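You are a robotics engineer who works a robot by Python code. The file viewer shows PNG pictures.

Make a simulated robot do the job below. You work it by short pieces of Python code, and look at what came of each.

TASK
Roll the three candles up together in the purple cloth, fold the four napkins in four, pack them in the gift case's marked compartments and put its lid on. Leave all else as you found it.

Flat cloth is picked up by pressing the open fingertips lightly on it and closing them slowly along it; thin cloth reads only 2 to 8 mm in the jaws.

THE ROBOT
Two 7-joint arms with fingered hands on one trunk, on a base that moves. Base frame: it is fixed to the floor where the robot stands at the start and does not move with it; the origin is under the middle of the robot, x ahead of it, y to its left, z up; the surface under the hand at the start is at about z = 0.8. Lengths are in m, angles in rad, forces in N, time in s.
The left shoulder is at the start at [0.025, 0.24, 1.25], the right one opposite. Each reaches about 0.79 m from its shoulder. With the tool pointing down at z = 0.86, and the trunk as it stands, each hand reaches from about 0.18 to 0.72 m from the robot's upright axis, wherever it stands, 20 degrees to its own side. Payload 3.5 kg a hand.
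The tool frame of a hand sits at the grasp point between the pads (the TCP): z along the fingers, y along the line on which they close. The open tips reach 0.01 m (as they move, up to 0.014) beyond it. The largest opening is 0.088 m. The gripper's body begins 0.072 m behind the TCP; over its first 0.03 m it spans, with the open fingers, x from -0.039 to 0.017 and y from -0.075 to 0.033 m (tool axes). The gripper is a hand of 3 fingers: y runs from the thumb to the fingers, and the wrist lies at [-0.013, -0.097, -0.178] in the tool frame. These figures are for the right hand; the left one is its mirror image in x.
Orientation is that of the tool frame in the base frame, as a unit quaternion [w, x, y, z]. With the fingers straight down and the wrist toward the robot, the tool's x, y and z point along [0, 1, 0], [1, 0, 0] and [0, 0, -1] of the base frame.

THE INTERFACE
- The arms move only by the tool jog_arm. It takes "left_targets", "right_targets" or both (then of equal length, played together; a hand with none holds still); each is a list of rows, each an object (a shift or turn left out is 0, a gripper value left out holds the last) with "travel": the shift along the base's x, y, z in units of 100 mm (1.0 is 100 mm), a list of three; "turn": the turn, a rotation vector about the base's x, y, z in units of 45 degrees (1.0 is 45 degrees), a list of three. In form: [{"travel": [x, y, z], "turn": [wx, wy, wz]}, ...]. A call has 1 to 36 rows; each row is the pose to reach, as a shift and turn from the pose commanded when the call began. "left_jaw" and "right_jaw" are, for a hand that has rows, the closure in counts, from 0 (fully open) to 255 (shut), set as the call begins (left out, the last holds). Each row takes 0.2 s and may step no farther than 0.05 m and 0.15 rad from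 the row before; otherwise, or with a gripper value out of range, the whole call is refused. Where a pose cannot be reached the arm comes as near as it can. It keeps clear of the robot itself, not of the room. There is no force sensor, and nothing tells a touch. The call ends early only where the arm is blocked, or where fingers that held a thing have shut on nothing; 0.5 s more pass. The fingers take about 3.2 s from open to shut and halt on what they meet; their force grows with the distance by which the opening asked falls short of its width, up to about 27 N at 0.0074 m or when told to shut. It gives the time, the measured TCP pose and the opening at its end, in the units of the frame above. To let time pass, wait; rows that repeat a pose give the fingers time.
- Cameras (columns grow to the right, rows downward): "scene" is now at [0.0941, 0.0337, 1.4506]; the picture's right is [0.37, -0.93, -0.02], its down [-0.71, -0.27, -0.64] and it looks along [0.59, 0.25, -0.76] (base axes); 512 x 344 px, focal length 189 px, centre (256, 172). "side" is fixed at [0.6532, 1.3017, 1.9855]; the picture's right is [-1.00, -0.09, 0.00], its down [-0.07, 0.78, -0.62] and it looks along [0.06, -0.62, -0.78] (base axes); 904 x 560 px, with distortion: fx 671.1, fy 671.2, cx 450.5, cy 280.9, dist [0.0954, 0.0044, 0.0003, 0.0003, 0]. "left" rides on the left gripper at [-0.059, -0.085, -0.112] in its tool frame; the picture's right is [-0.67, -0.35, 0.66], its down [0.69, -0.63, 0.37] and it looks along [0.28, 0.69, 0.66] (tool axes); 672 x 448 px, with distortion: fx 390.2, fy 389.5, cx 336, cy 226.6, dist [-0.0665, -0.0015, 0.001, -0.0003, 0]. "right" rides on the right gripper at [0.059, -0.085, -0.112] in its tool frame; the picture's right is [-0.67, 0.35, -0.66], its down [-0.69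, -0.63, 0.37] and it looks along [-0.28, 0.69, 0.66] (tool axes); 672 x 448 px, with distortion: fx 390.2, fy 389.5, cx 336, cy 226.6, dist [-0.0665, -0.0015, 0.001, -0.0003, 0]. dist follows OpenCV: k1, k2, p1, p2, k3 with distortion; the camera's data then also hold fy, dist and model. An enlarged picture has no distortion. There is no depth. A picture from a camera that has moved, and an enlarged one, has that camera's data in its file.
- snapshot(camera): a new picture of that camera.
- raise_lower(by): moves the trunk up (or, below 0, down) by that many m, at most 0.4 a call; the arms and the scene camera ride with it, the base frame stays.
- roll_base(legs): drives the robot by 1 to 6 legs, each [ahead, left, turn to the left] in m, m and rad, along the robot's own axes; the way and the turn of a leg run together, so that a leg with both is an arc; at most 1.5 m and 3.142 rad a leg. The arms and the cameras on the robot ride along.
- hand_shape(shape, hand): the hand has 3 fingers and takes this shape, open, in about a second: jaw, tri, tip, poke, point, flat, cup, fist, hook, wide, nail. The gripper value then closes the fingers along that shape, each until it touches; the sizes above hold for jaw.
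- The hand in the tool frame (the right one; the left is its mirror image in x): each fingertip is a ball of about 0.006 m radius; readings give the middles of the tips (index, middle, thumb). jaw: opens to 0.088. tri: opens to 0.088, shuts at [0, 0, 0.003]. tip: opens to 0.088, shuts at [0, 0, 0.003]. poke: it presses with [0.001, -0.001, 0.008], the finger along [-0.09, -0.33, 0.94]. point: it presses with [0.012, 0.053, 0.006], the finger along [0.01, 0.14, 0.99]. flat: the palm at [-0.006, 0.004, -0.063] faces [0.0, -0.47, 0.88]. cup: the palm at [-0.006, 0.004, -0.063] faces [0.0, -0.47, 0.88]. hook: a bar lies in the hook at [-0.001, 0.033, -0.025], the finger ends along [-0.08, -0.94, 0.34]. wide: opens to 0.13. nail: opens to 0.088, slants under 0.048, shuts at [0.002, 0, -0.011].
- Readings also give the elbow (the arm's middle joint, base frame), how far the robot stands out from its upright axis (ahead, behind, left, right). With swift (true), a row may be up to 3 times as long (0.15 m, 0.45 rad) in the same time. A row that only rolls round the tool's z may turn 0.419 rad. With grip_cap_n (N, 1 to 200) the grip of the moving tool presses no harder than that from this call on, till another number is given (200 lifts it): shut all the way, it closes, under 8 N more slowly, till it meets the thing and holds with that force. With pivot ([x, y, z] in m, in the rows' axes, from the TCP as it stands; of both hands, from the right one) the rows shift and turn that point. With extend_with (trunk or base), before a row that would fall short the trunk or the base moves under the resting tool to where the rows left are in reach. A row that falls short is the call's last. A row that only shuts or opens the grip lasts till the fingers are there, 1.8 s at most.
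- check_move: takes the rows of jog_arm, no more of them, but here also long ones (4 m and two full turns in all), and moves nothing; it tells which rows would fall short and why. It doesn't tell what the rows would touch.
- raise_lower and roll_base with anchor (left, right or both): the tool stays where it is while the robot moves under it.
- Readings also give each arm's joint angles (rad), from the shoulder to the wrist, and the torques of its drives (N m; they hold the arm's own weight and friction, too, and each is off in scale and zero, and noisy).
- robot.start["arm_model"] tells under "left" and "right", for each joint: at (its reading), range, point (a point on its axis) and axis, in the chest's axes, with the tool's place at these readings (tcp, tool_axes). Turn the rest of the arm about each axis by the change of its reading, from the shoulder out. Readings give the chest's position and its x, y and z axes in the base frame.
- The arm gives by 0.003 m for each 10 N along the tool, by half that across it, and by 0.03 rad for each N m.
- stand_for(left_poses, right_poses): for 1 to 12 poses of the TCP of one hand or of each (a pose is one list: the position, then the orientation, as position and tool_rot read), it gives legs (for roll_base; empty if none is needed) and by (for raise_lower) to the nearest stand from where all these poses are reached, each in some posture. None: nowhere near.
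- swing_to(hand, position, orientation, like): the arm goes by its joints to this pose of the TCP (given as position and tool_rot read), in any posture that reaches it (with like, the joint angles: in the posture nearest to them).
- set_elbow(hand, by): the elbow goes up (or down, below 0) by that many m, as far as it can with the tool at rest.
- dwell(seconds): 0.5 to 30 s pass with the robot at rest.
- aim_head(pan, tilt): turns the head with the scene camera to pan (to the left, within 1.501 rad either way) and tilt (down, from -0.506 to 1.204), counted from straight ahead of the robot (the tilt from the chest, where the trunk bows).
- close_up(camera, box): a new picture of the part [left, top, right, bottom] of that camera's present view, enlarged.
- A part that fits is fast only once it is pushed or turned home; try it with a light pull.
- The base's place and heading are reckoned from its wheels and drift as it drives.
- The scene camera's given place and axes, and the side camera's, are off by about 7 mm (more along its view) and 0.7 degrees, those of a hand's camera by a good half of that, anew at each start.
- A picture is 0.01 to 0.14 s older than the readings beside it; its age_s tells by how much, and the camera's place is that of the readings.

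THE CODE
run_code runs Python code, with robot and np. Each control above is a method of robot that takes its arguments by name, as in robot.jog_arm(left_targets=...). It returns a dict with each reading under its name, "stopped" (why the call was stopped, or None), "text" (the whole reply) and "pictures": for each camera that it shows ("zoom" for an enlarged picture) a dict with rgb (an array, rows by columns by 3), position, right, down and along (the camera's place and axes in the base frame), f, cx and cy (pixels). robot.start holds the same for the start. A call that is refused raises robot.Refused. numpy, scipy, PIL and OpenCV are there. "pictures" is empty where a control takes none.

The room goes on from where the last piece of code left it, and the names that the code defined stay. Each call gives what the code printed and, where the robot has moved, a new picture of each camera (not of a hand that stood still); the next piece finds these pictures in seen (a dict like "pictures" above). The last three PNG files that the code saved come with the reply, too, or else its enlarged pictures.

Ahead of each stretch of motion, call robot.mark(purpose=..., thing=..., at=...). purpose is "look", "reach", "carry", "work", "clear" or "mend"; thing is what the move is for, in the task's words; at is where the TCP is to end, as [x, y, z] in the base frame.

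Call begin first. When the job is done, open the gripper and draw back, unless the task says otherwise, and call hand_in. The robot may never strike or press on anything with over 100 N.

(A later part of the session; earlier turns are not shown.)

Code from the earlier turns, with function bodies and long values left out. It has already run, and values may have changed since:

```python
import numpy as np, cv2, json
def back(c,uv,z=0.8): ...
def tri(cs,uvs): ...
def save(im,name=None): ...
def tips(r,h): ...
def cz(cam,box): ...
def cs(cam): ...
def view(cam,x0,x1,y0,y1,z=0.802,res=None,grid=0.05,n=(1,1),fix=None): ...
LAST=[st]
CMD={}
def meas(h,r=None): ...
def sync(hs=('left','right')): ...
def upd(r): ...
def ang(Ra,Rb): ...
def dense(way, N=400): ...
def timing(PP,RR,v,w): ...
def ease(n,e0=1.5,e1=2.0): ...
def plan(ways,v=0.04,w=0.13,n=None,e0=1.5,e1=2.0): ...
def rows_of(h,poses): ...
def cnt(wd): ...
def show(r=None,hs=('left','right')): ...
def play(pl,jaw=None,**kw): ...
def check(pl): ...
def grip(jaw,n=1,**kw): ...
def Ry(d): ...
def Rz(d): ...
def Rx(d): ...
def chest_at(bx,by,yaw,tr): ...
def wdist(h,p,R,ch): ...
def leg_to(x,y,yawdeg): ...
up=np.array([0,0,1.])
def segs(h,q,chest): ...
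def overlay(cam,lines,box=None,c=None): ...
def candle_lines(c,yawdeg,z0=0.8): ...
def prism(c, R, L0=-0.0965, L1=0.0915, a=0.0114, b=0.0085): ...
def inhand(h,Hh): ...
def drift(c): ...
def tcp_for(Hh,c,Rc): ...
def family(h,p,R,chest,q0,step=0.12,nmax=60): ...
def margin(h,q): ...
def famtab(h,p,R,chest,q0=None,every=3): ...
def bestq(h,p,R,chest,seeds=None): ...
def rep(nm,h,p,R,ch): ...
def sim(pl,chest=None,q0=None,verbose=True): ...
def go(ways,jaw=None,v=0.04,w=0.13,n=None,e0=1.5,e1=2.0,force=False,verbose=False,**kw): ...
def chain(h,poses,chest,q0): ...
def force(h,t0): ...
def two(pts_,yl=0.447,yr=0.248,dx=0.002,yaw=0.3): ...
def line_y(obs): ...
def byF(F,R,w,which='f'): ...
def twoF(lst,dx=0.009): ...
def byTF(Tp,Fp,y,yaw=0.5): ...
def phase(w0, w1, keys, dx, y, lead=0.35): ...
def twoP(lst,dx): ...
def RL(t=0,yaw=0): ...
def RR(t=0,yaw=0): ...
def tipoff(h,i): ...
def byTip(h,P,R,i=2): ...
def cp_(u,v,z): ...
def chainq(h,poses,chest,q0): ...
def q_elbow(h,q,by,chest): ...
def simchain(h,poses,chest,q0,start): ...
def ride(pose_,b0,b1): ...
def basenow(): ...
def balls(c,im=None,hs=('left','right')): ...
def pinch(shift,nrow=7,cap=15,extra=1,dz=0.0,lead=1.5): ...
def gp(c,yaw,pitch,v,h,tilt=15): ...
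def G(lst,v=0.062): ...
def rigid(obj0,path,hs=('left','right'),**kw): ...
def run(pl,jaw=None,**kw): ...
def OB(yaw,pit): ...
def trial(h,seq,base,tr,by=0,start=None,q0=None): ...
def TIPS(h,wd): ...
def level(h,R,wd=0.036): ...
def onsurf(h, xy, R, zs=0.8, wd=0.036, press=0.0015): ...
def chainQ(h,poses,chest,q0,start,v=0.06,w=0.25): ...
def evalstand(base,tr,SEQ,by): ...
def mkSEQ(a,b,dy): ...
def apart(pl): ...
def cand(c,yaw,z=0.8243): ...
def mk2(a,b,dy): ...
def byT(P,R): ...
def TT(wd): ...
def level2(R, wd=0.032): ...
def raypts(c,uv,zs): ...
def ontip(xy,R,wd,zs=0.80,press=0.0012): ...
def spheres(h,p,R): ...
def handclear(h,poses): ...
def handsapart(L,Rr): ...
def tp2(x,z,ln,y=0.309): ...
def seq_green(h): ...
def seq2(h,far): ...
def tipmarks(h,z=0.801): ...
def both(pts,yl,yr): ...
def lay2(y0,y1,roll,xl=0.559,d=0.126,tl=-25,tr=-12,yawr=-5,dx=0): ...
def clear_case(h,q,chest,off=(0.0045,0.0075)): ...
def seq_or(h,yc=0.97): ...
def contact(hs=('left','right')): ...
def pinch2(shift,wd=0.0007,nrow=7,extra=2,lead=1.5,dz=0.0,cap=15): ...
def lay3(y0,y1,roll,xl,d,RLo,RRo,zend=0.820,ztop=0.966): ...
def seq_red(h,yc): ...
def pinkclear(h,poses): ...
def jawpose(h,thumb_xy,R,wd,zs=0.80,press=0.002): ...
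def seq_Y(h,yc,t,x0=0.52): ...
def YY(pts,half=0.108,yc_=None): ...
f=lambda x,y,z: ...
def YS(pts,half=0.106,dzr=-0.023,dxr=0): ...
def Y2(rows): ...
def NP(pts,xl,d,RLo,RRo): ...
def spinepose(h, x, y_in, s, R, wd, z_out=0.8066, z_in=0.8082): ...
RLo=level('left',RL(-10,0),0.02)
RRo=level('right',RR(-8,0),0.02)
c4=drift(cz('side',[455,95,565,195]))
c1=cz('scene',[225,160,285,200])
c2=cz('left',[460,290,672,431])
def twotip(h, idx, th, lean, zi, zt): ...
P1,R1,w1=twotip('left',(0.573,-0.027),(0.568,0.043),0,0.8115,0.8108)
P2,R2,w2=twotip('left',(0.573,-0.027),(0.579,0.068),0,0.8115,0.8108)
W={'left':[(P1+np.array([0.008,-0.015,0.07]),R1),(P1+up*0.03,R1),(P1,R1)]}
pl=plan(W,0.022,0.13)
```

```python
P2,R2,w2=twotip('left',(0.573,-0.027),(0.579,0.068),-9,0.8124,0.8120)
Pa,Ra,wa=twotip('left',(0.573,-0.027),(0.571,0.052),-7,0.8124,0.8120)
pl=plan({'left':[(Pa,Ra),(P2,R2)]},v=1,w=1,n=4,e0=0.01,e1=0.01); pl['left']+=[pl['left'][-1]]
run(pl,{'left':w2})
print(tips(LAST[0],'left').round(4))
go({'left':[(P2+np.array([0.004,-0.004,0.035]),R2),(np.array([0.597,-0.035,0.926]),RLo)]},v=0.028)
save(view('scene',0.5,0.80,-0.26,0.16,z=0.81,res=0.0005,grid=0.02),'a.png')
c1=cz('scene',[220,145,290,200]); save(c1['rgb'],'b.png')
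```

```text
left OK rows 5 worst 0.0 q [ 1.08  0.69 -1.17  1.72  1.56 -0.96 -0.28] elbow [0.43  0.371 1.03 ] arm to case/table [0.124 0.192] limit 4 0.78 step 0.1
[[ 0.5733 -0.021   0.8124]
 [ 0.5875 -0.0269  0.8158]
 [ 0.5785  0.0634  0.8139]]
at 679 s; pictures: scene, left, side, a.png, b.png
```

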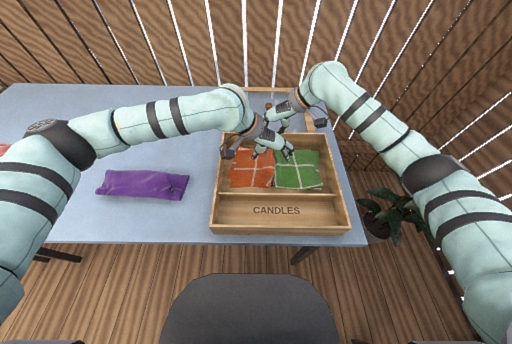

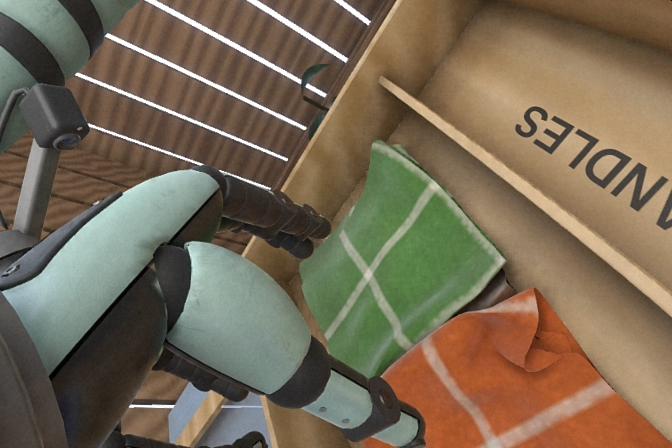

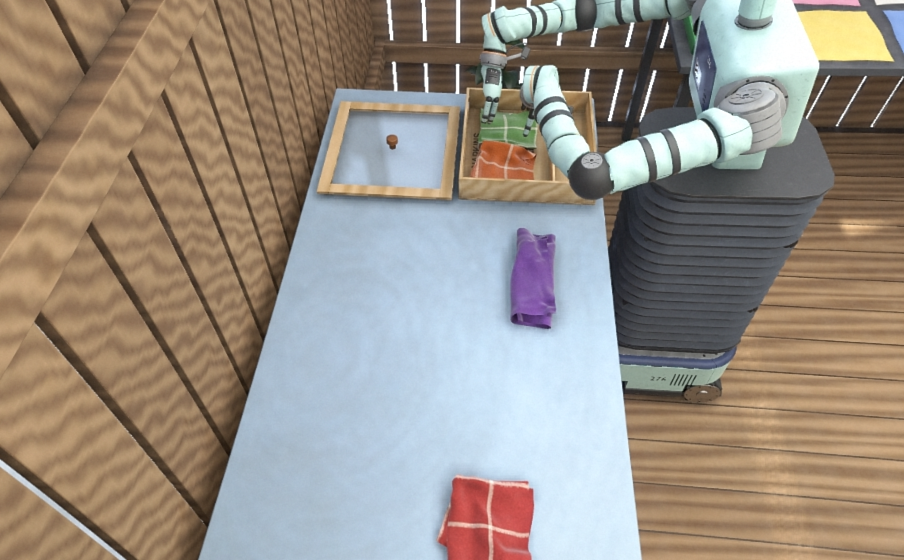

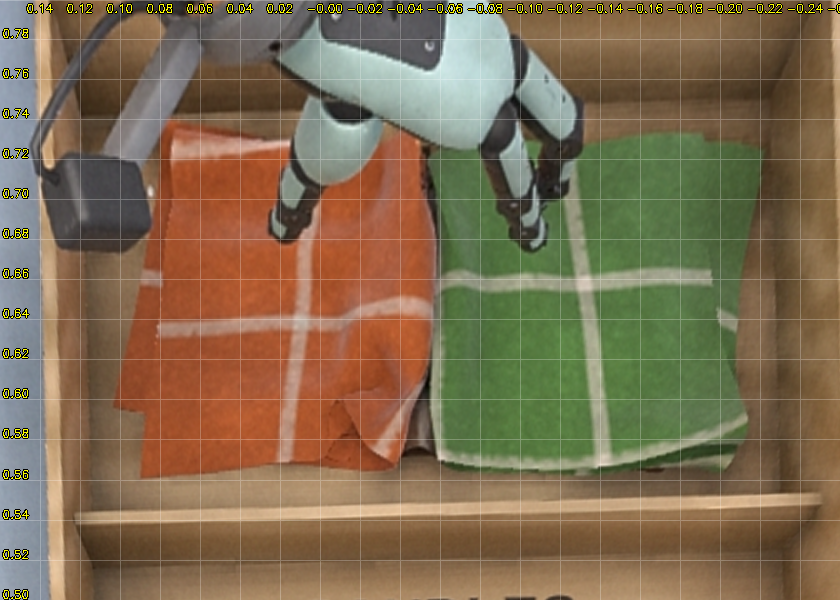

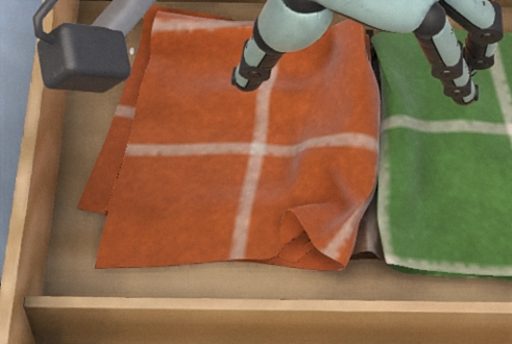

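```python
robot.mark(purpose='reach',thing='red napkin',at=[0.58,0.87,0.81])
r=upd(robot.roll_base(legs=[leg_to(0.112,0.86,1.5)])); sync(); print(r['stopped']); show()
save(view('scene',0.5,0.76,0.80,1.06,z=0.808,res=0.0003,grid=0.02),'a.png')
```

```text
None
left p [0.5993 0.8247 0.9264] err mm [0. 0. 0.] ang 0.0 w 0.0814 elb [0.483, 1.197, 1.093] q [1.344, 0.632, -1.134, 1.73, 1.686, -1.105, -0.049]
right p [0.6942 0.8138 0.9272] err mm [0. 0. 0.] ang 0.0 w 0.0202 elb [0.459, 0.534, 1.044] q [1.127, 0.618, -0.691, 1.408, 1.883, -1.494, -0.38]
t 684.4 base [0.1313, 0.877, -0.001] chest [0.1446, 0.8756, 1.1531] [0.9905, -0.0015, -0.1376] trunk [-0.23, 0.225]
at 684 s; pictures: scene, right, left, side, a.png
```

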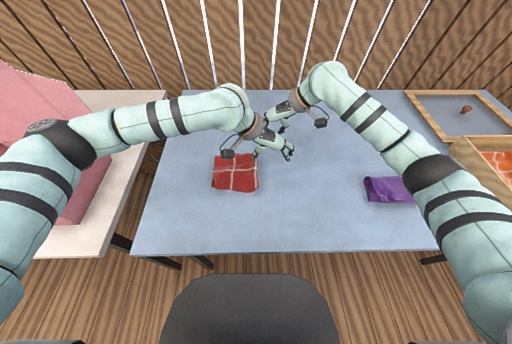

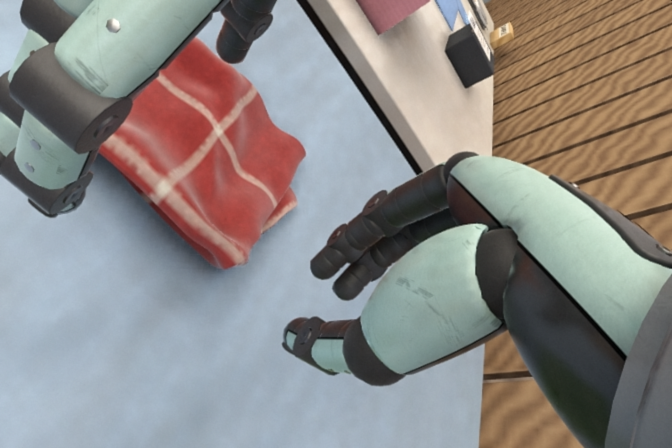

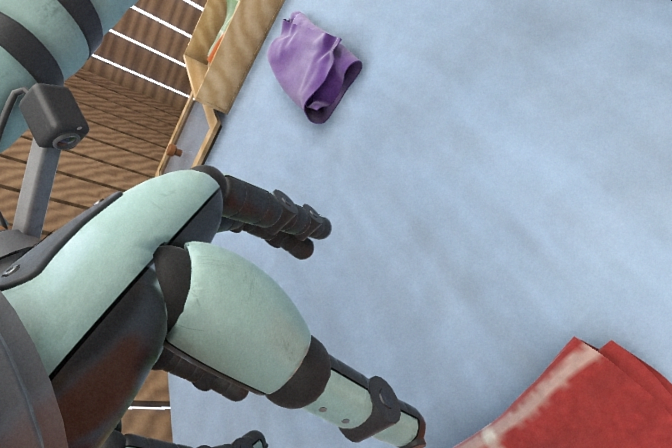

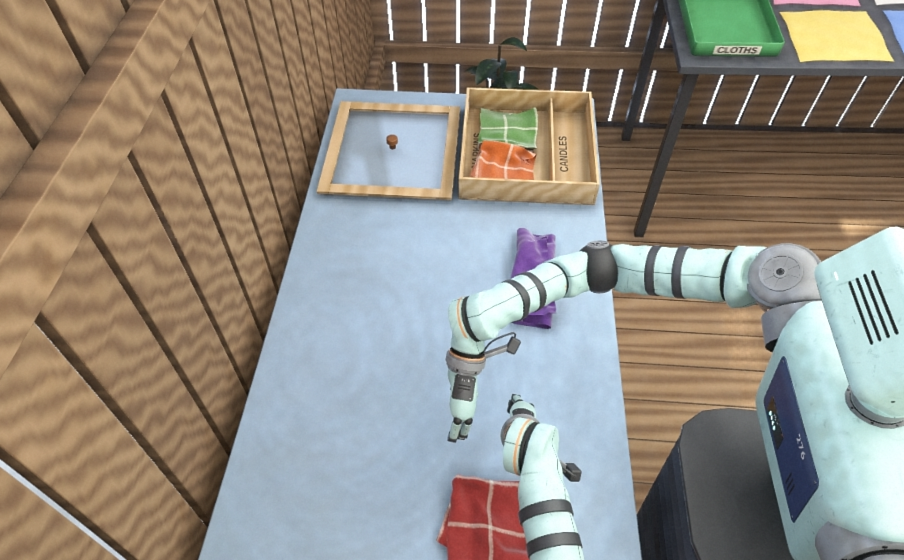

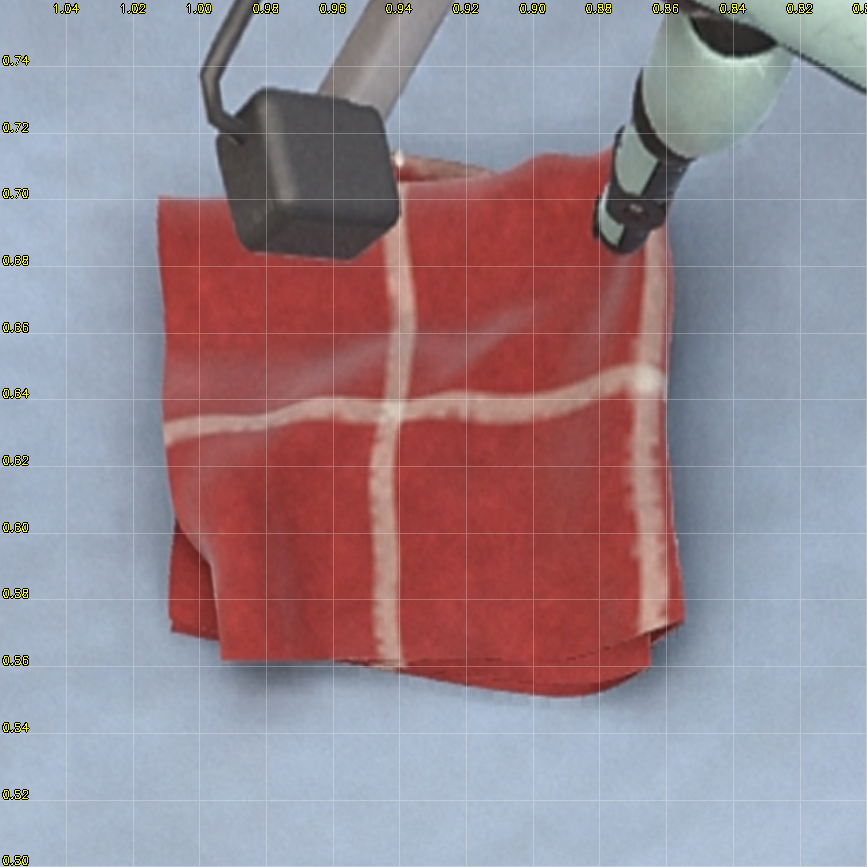

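```python
c1=cz('scene',[205,150,270,196]); save(c1['rgb'],'a.png')
c2=cz('left',[500,320,672,448]); save(c2['rgb'],'b.png')
c3=cz('right',[90,110,330,280]); save(c3['rgb'],'c.png')
```

```text
at 684 s; pictures: a.png, b.png, c.png
```

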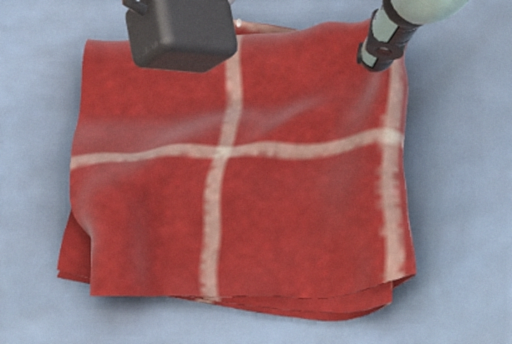

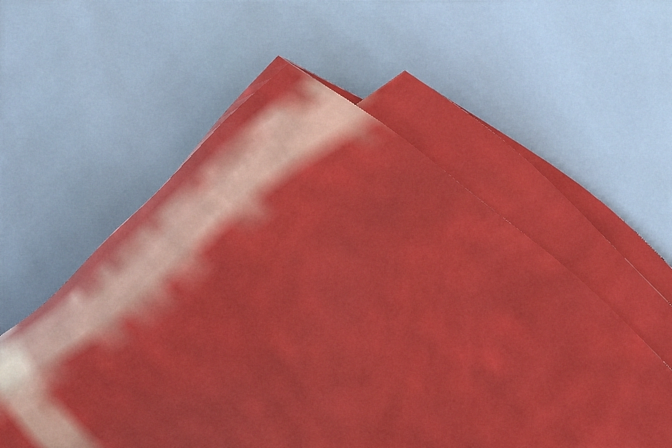

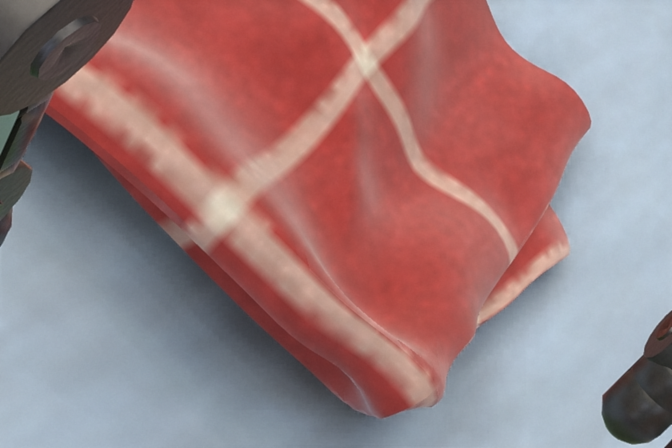

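```python
print('outer near end',tri([c1,c2],[(416,275),(279,57)]))
print('inner near end',tri([c1,c2],[(392,302),(406,72)]))
print('cross',tri([c1,c2,c3],[(392,135),(12,368),(222,208)]))
print('mid',tri([c1,c3],[(222,151),(368,62)]))
for uv in ((425,398),(378,416)): print(back(c3,uv,0.81),back(c3,uv,0.825))
print(back(c3,(568,248),0.803),back(c3,(590,120),0.81))
```

```text
outer near end (array([0.5668, 0.8547, 0.8192]), [6.204809736658886e-05, 6.204809736664548e-05])
inner near end (array([0.5567, 0.865 , 0.8135]), [0.00018437212229911683, 0.00018437212229887147])
cross (array([0.6307, 0.8657, 0.8293]), [0.0009085987682389165, 0.0008682421152016645, 6.80124816418571e-05])
mid (array([0.6293, 0.9411, 0.8191]), [0.00013803403625376137, 0.0001380340362538819])
[[0.7036 0.881  0.81  ]] [[0.6976 0.8706 0.825 ]]
[[0.6955 0.8667 0.81  ]] [[0.6901 0.8573 0.825 ]]
[[0.7192 0.9715 0.803 ]] [[0.6962 1.0177 0.81  ]]
at 684 s; pictures: none, as the robot has not moved
```

```python
WD=0.038
PL,RLp=spinepose('left',0.586,0.892,-1,RL(-12,0),WD,z_out=0.8063,z_in=0.808)
PR,RRp=spinepose('right',0.678,0.892,-1,RR(-6,0),WD,z_out=0.8063,z_in=0.808)
for h,P,R in (('left',PL,RLp),('right',PR,RRp)): print((TIPS(h,WD)@R.T+P).round(4))
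W={'left':[(PL+np.array([0,-0.004,0.05]),RLp),(PL,RLp)],'right':[(PR+np.array([0,-0.004,0.05]),RRp),(PR,RRp)]}
pl=plan(W,0.018,0.13); print(handsapart(pl['left'],pl['right']).min())
robot.mark(purpose='reach',thing='red napkin',at=PL.tolist())
t0={h:np.array(LAST[0][h+'_joint torques']) for h in ('left','right')}
go(W,jaw={'left':WD,'right':WD},v=0.018,verbose=True,grip_cap_n=15)
contact()
```

```text
[[0.5819 0.8423 0.8063]
 [0.5954 0.8412 0.8089]
 [0.5868 0.892  0.808 ]]
[[0.6735 0.892  0.808 ]
 [0.6873 0.893  0.8092]
 [0.6784 0.8423 0.8063]]
0.039
left OK rows 10 worst 0.0001 q [ 1.1   0.66 -1.21  1.73  1.41 -0.95 -0.15] elbow [0.451 1.223 1.028] arm to case/table [0.176 0.189] limit 4 0.7 step 0.04
right OK rows 10 worst 0.0001 q [ 1.01  0.39 -0.75  1.2   1.7  -1.31 -0.6 ] elbow [0.446 0.586 0.986] arm to case/table [0.446 0.184] limit 2 0.8 step 0.04
arms apart 0.099
left [ 3.5 -1.6  1.3] [[0.5811, 0.8416, 0.8072], [0.5859, 0.8926, 0.8089]] [-0.0006 -0.0002  0.0007] 0.0367
right [ 1.4 -3.4  4.4] [[0.6737, 0.8934, 0.8096], [0.6784, 0.8428, 0.8081]] [-0.0001  0.0003  0.001 ] 0.0371
at 687 s; pictures: scene, right, left, side
```

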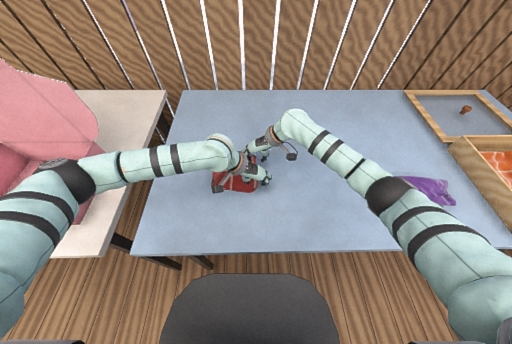

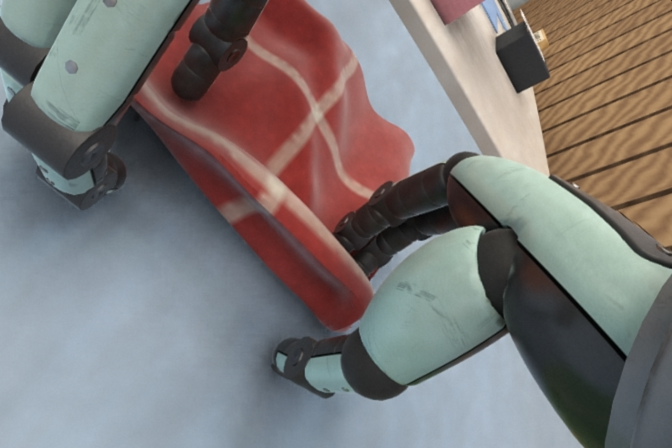

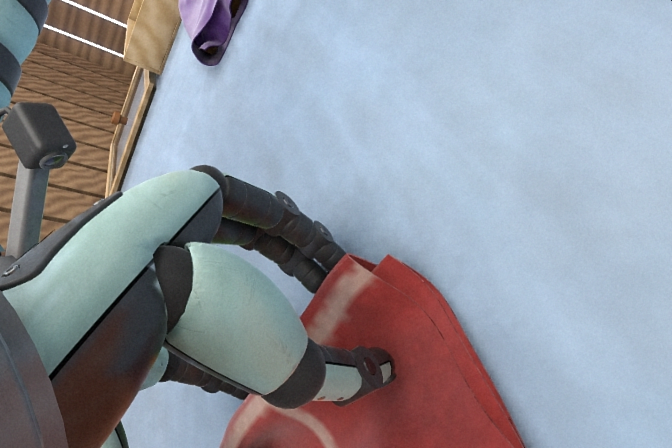

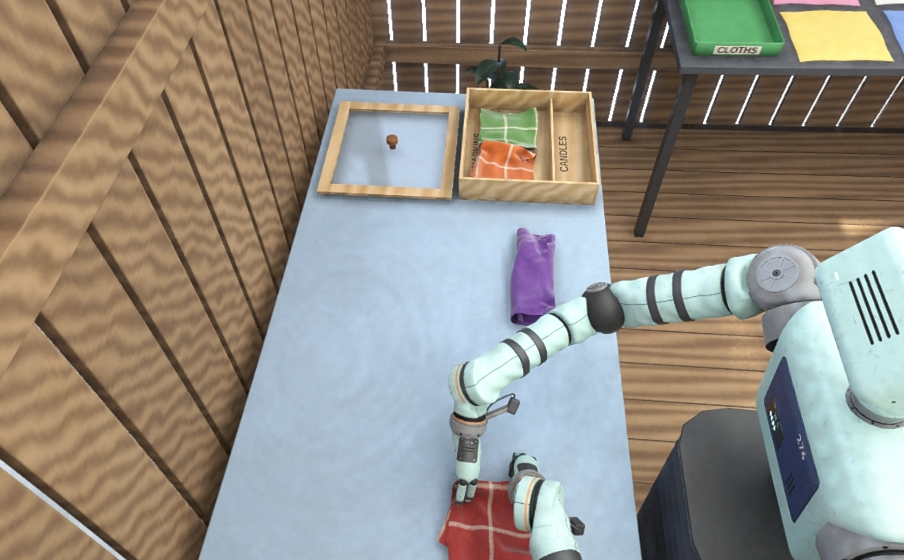

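```python
robot.mark(purpose='carry',thing='red napkin',at=(PL+up*0.05).tolist())
pinch2({'left':np.array([0,0.018,-0.0006]),'right':np.array([0,0.018,-0.0002])},wd=0.0,nrow=7,extra=2,cap=6,dz=0.001)
go({h:[(CMD[h][0]+np.array([0,0.012,0.045]),CMD[h][1])] for h in ('left','right')},v=0.02)
for h in ('left','right'): print(LAST[0][h+'_grip_width'],LAST[0][h+'_fingertips'])
save(cz('left',[290,200,560,380])['rgb'],'b.png')
```

```text
left 0.0 [[-0.0054, 0.0041, 0.0037], [0.0088, 0.0033, 0.0041], [0.0012, -0.0109, 0.0035]]
right 0.0 [[0.0047, 0.0014, 0.0036], [-0.0089, 0.0007, 0.0051], [0.0004, -0.0149, 0.0035]]
0.0 [[-0.0054, 0.0041, 0.0037], [0.0097, 0.0034, 0.0037], [0.0011, -0.0092, 0.0039]]
0.0 [[0.0051, 0.0018, 0.003], [-0.0098, 0.0003, 0.0039], [0.0004, -0.012, 0.0032]]
at 691 s; pictures: scene, right, left, side, b.png
```

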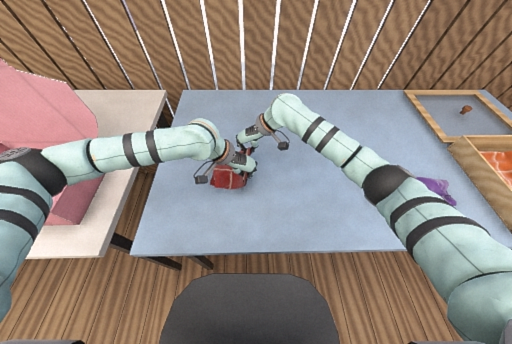

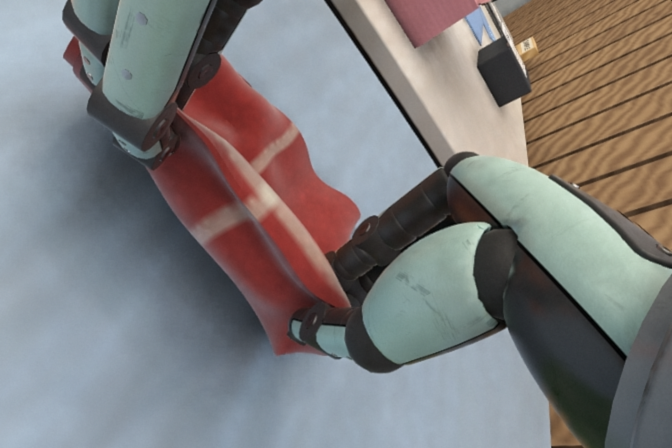

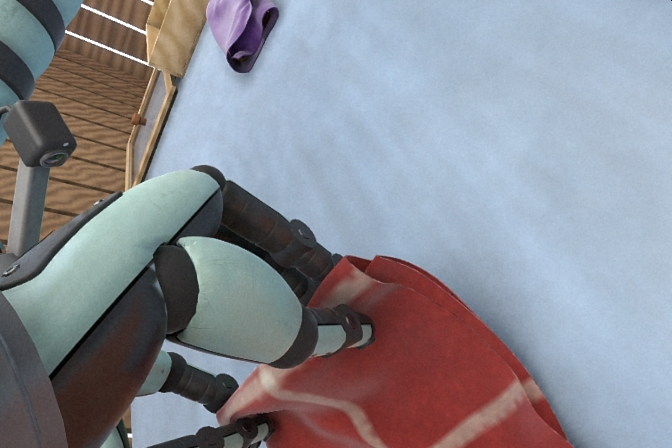

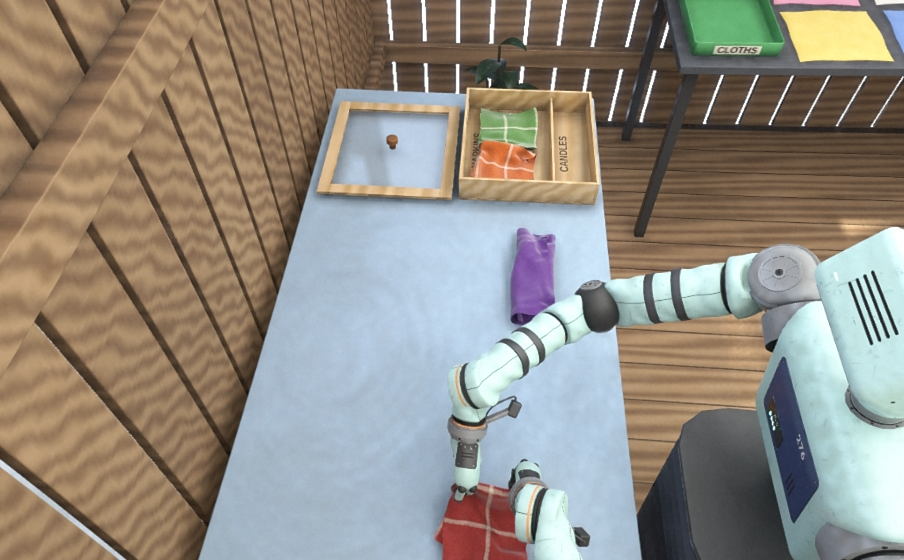

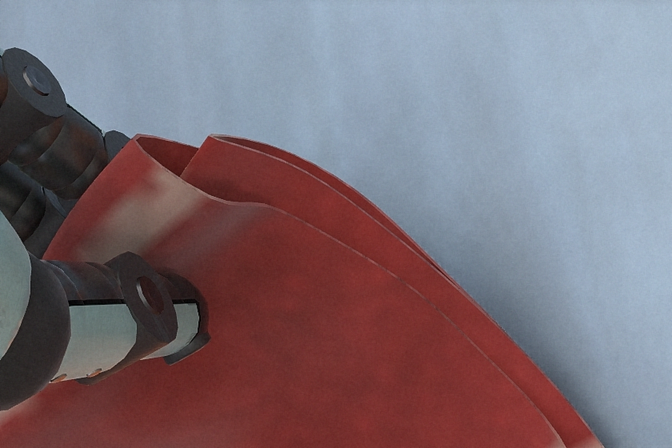

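```python
RLo=level('left',RL(-10,0),0.02); RRo=level('right',RR(-8,0),0.02)
W=NP([(0.925,0.91,0),(0.945,0.975,0),(0.96,1.055,0)],0.592,0.093,RLo,RRo)
go(W,v=0.028)
for h in ('left','right'): print(LAST[0][h+'_grip_width'],LAST[0][h+'_fingertips'])
c1=cz('scene',[180,95,260,190]);save(c1['rgb'],'c.png')
c2=cz('left',[310,200,640,448]); save(c2['rgb'],'b.png')
```

```text
0.0 [[-0.0054, 0.0041, 0.0037], [0.0097, 0.0034, 0.0037], [0.0011, -0.0092, 0.0039]]
0.0 [[0.0051, 0.0018, 0.003], [-0.0098, 0.0003, 0.0039], [0.0004, -0.012, 0.0032]]
at 694 s; pictures: scene, right, left, side, c.png, b.png
```

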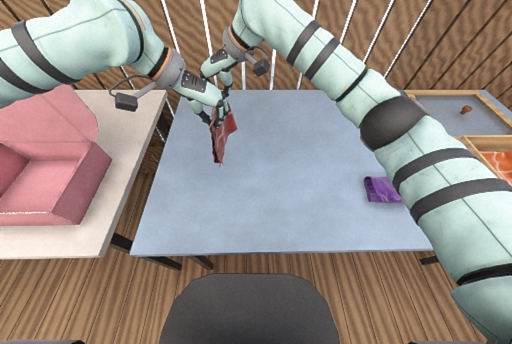

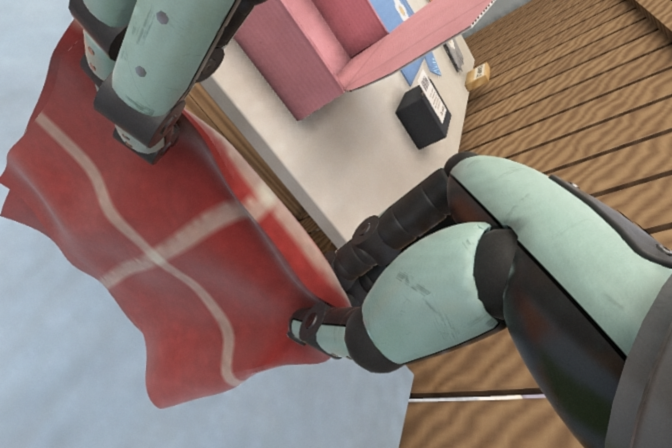

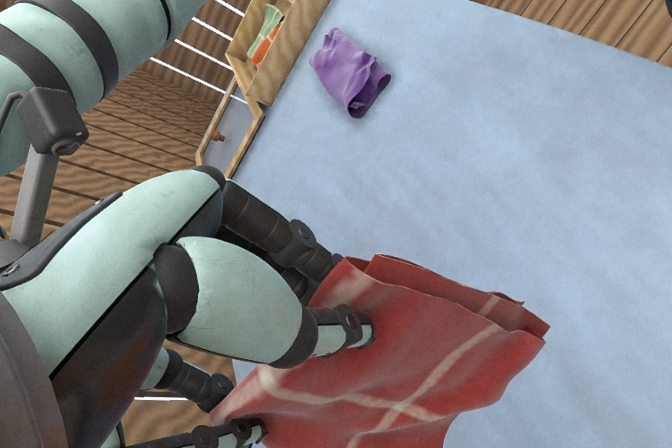

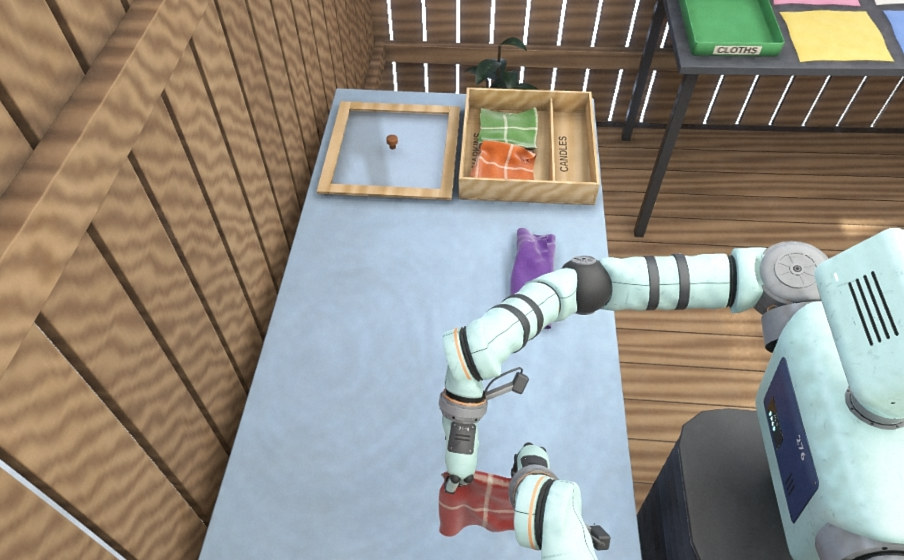

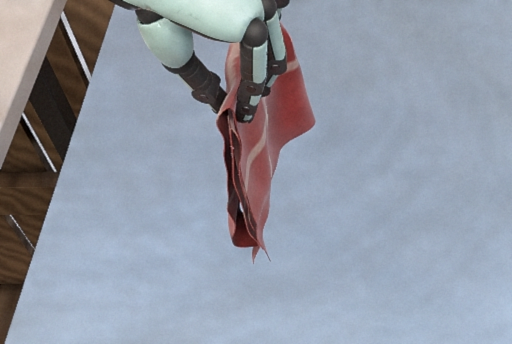

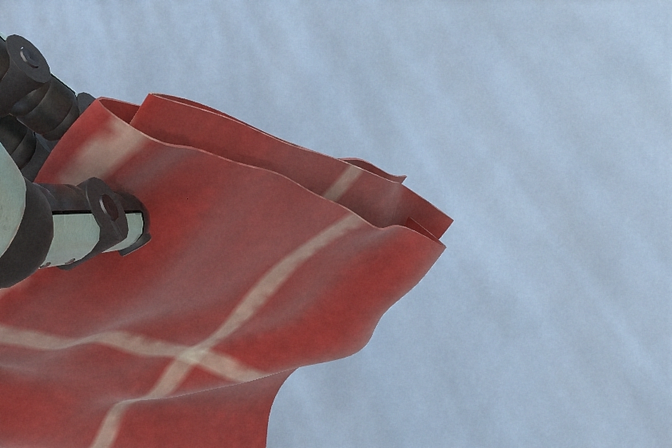

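```python
c3=cs('right')
print('splay',tri([c1,c3],[(314,125),(156,407)]))
print('corners',tri([c1,c2],[(253,264),(453,221)]),tri([c1,c2],[(270,262),(406,177)]),tri([c1,c2],[(238,246),(446,246)]))
robot.mark(purpose='carry',thing='red napkin',at=[0.60,-0.03,0.84])
r=upd(robot.roll_base(legs=[leg_to(0.125,0.06,1.0)])); sync(); print(r['stopped']); show()
for h in ('left','right'): print(LAST[0][h+'_grip_width'],LAST[0][h+'_fingertips'])
save(view('scene',0.38,0.80,-0.30,0.20,z=0.868,res=0.0005,grid=0.02),'a.png')
c4=drift(cz('side',[450,90,580,230])); save(c4['rgb'],'c.png')
```

```text
splay (array([0.7049, 0.9262, 0.9291]), [0.0018656693471487851, 0.0018656693471487175])
corners (array([0.5722, 0.9671, 0.9133]), [0.00020181540522990437, 0.00020181540522988363]) (array([0.5696, 0.9515, 0.9232]), [0.002408434854584447, 0.002408434854584311]) (array([0.5755, 0.9766, 0.9306]), [0.0006356570409889823, 0.0006356570409890688])
None
left p [0.5909 0.1317 1.0545] err mm [0. 0. 0.] ang 0.0 w 0.0 elb [0.415, 0.47, 1.182] q [1.45, 1.114, -0.981, 1.953, 2.164, -1.251, -0.141]
right p [0.6838 0.1365 1.0543] err mm [0. 0. 0.] ang 0.0 w 0.0 elb [0.516, -0.1849, 1.131] q [1.531, 0.349, -0.745, 1.182, 1.927, -1.595, -0.122]
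t 699.4 base [0.1309, 0.0259, 0.042] chest [0.1481, 0.0281, 1.1531] [0.9895, 0.044, -0.1378] trunk [-0.23, 0.225]
0.0 [[-0.0054, 0.0041, 0.0037], [0.0097, 0.0034, 0.0037], [0.0011, -0.0092, 0.0039]]
0.0 [[0.0051, 0.0018, 0.003], [-0.0098, 0.0003, 0.0039], [0.0004, -0.012, 0.0032]]
at 700 s; pictures: scene, right, left, side, a.png, c.png
```

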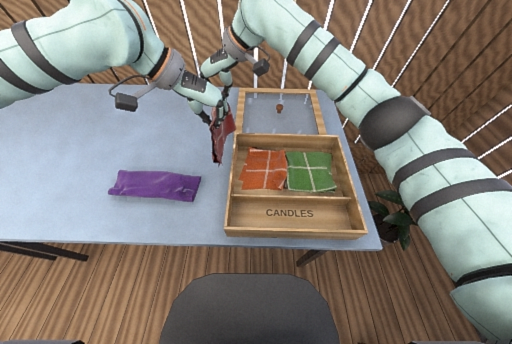

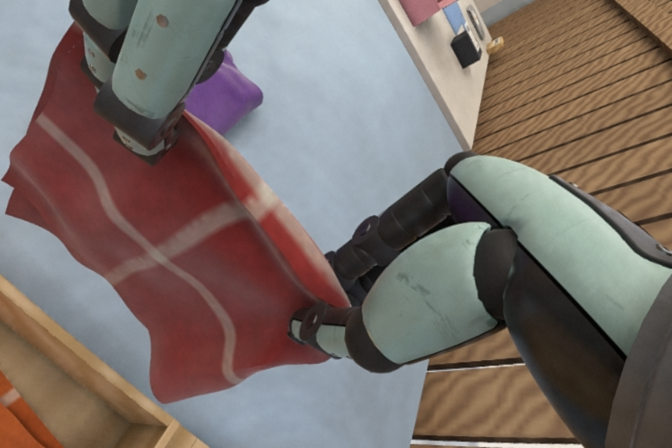

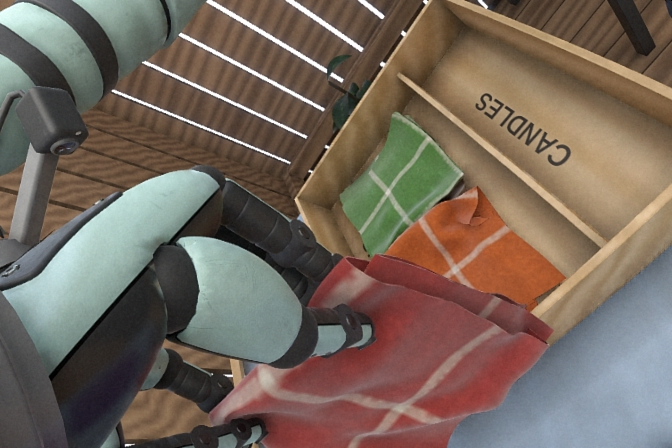

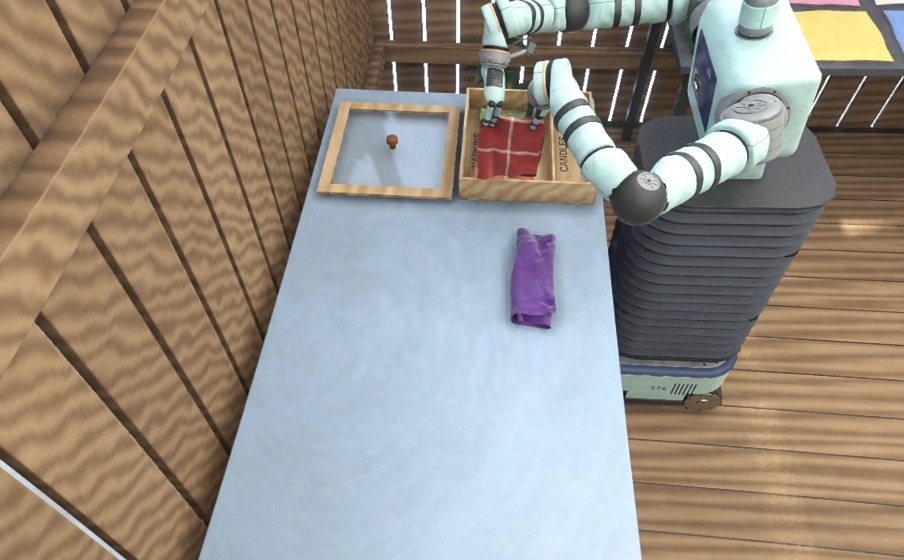

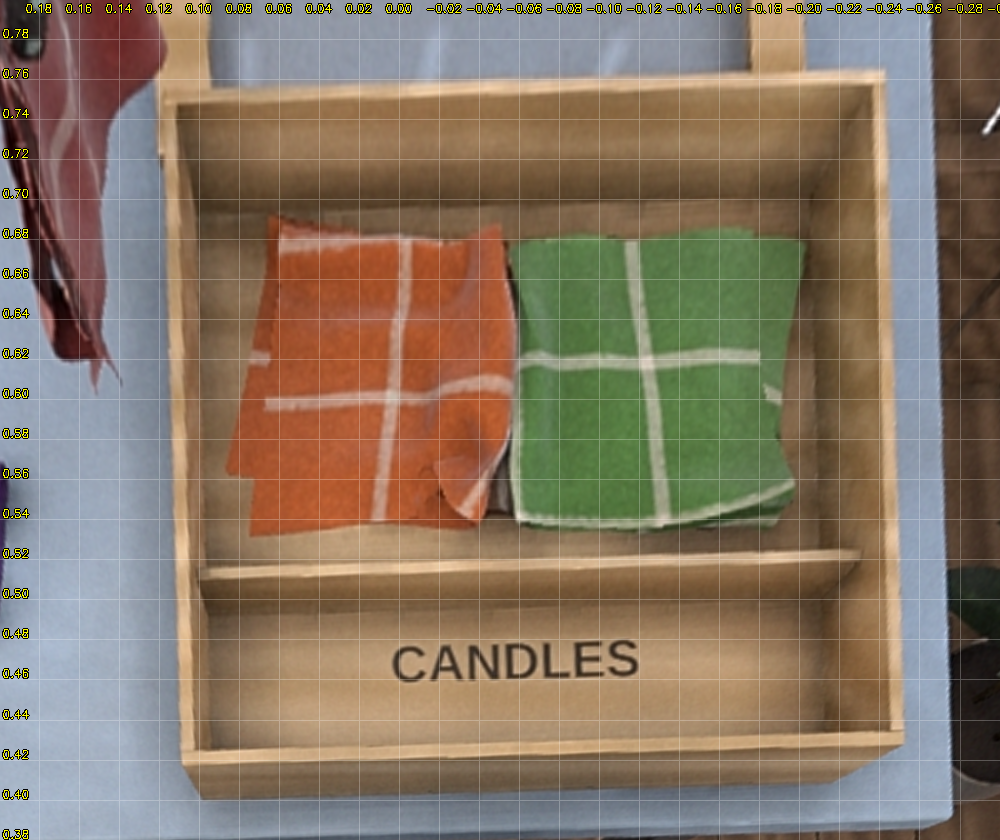

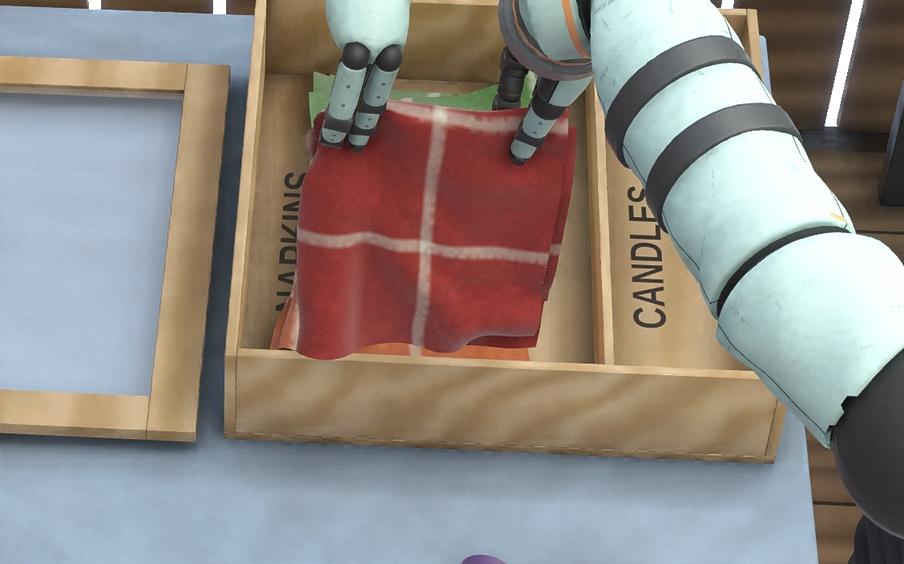

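```python
OFF=[0.009,0.005]
pts=[(0.155,1.03,0),(0.16,0.985,0),(0.11,0.966,0),(0.047,0.926,-3),(0.002,0.882,-7),(-0.026,0.852,-10),(-0.034,0.840,-12)]
W=NP(pts,0.597,0.093,RLo,RRo)
pl=plan(W,0.024,0.13); print(handsapart(pl['left'],pl['right']).min())
robot.mark(purpose='carry',thing='red napkin',at=W['left'][-1][0].tolist())
go(W,v=0.024,verbose=True)
for h in ('left','right'): print(LAST[0][h+'_grip_width'],LAST[0][h+'_fingertips'])
save(view('scene',0.5,0.80,-0.26,0.16,z=0.82,res=0.0005,grid=0.02),'a.png')
c4=drift(cz('side',[455,95,565,195])); save(c4['rgb'],'c.png')
```

```text
0.035
left OK rows 16 worst 0.0001 q [ 1.36  0.41 -1.31  1.51  1.56 -1.15  0.  ] elbow [0.483 0.297 1.07 ] arm to case/table [0.164 0.232] limit 4 0.57 step 0.11
right OK rows 16 worst 0.0002 q [ 0.85  0.58 -0.57  1.35  1.89 -1.3  -0.75] elbow [ 0.432 -0.317  0.975] arm to case/table [0.114 0.176] limit 2 0.65 step 0.09
arms apart 0.096
0.0 [[-0.0054, 0.0041, 0.0037], [0.0097, 0.0034, 0.0037], [0.0011, -0.0092, 0.0039]]
0.0 [[0.0051, 0.0018, 0.003], [-0.0098, 0.0003, 0.0039], [0.0004, -0.012, 0.0032]]
at 704 s; pictures: scene, right, left, side, a.png, c.png
```

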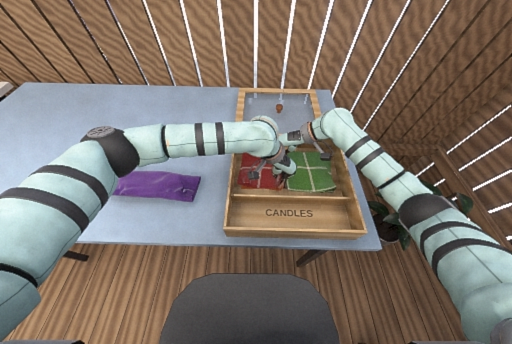

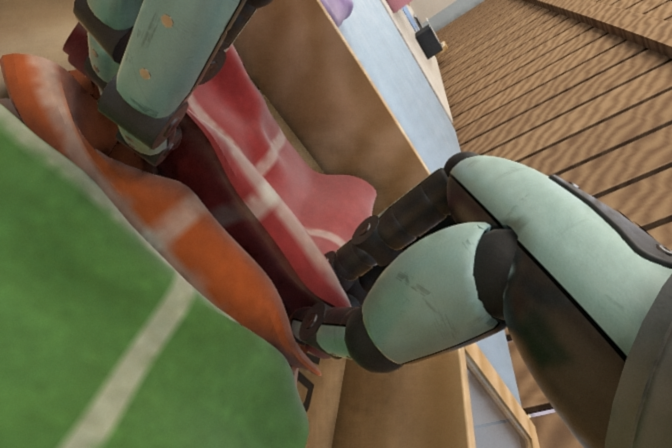

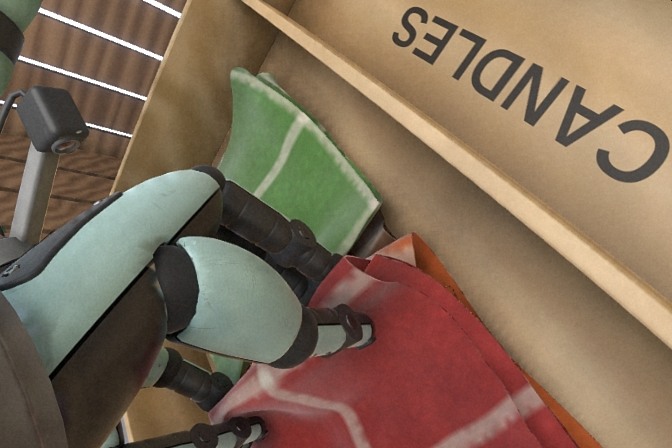

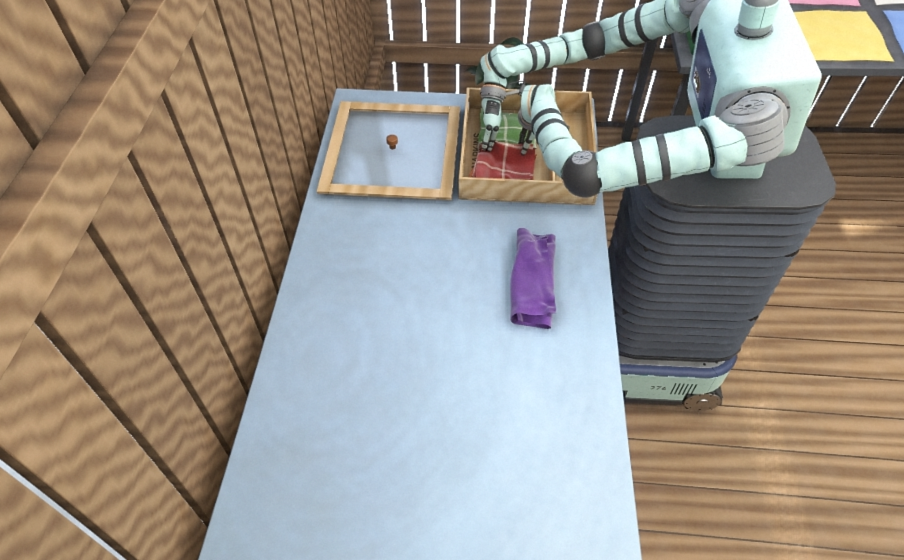

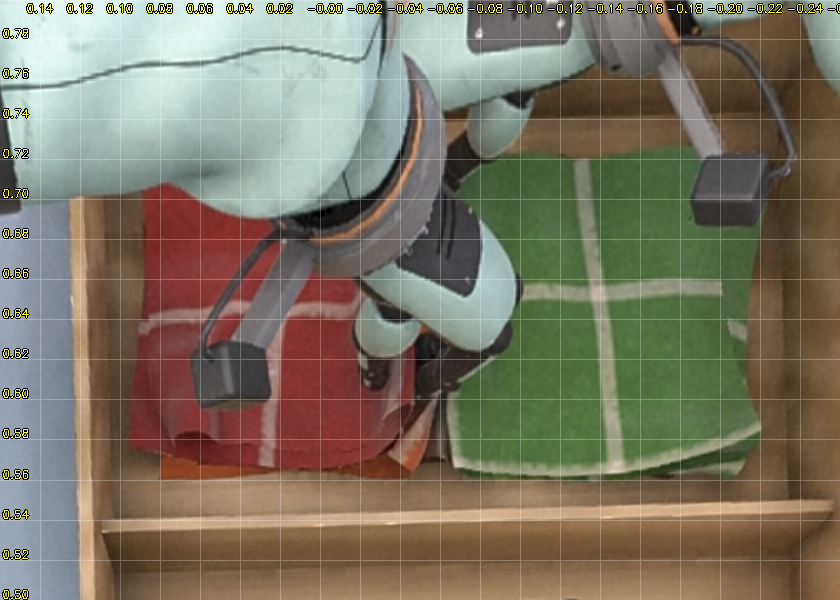

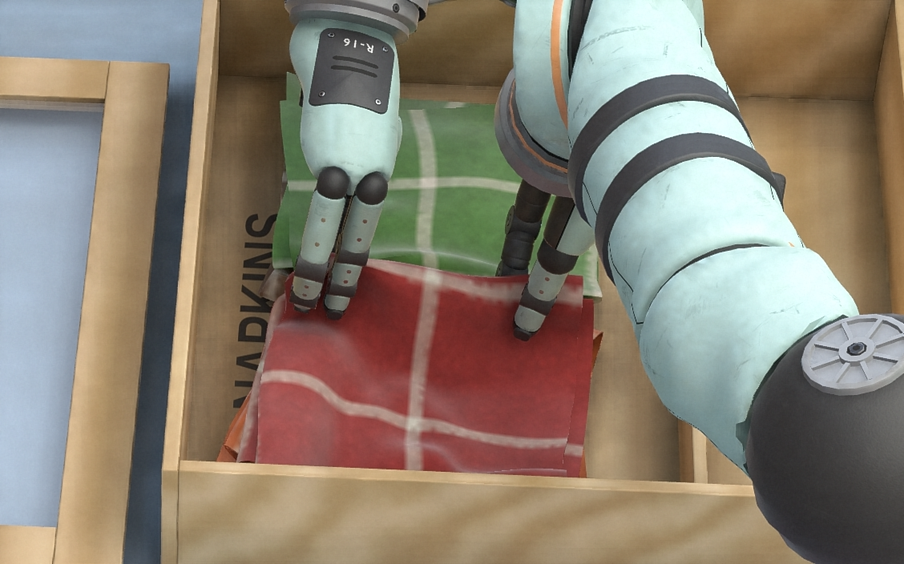

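```python
robot.mark(purpose='clear',thing='red napkin',at=(CMD['left'][0]+np.array([0,0.0,0.09])).tolist())
run({h:[(CMD[h][0]+np.array([0,0.0015,0.0005])*k,CMD[h][1]) for k in (1,2,2)] for h in CMD},{'left':0.022,'right':0.022})
W={h:[(CMD[h][0]+np.array([0,-0.006,0.016]),CMD[h][1]),(CMD[h][0]+np.array([0,-0.018,0.04]),Rx(5)@R_),(CMD[h][0]+np.array([0,-0.012,0.095]),R_)] for h,R_ in (('left',RLo),('right',RRo))}
go(W,v=0.025)
save(view('scene',0.5,0.80,-0.26,0.16,z=0.82,res=0.0005,grid=0.02),'a.png')
c4=drift(cz('side',[455,95,565,195])); save(c4['rgb'],'c.png')
save(cz('side',[480,215,590,340])['rgb'],'b.png')
```

```text
left OK rows 3 worst 0.0 q [ 1.36  0.42 -1.3   1.53  1.56 -1.15 -0.  ] elbow [0.482 0.3   1.07 ] arm to case/table [0.164 0.232] limit 2 0.82 step 0.01
right OK rows 3 worst 0.0001 q [ 0.86  0.57 -0.58  1.35  1.88 -1.29 -0.74] elbow [ 0.434 -0.316  0.975] arm to case/table [0.114 0.176] limit 2 0.97 step 0.01
arms apart 0.096
at 707 s; pictures: scene, right, left, side, a.png, c.png, b.png
```

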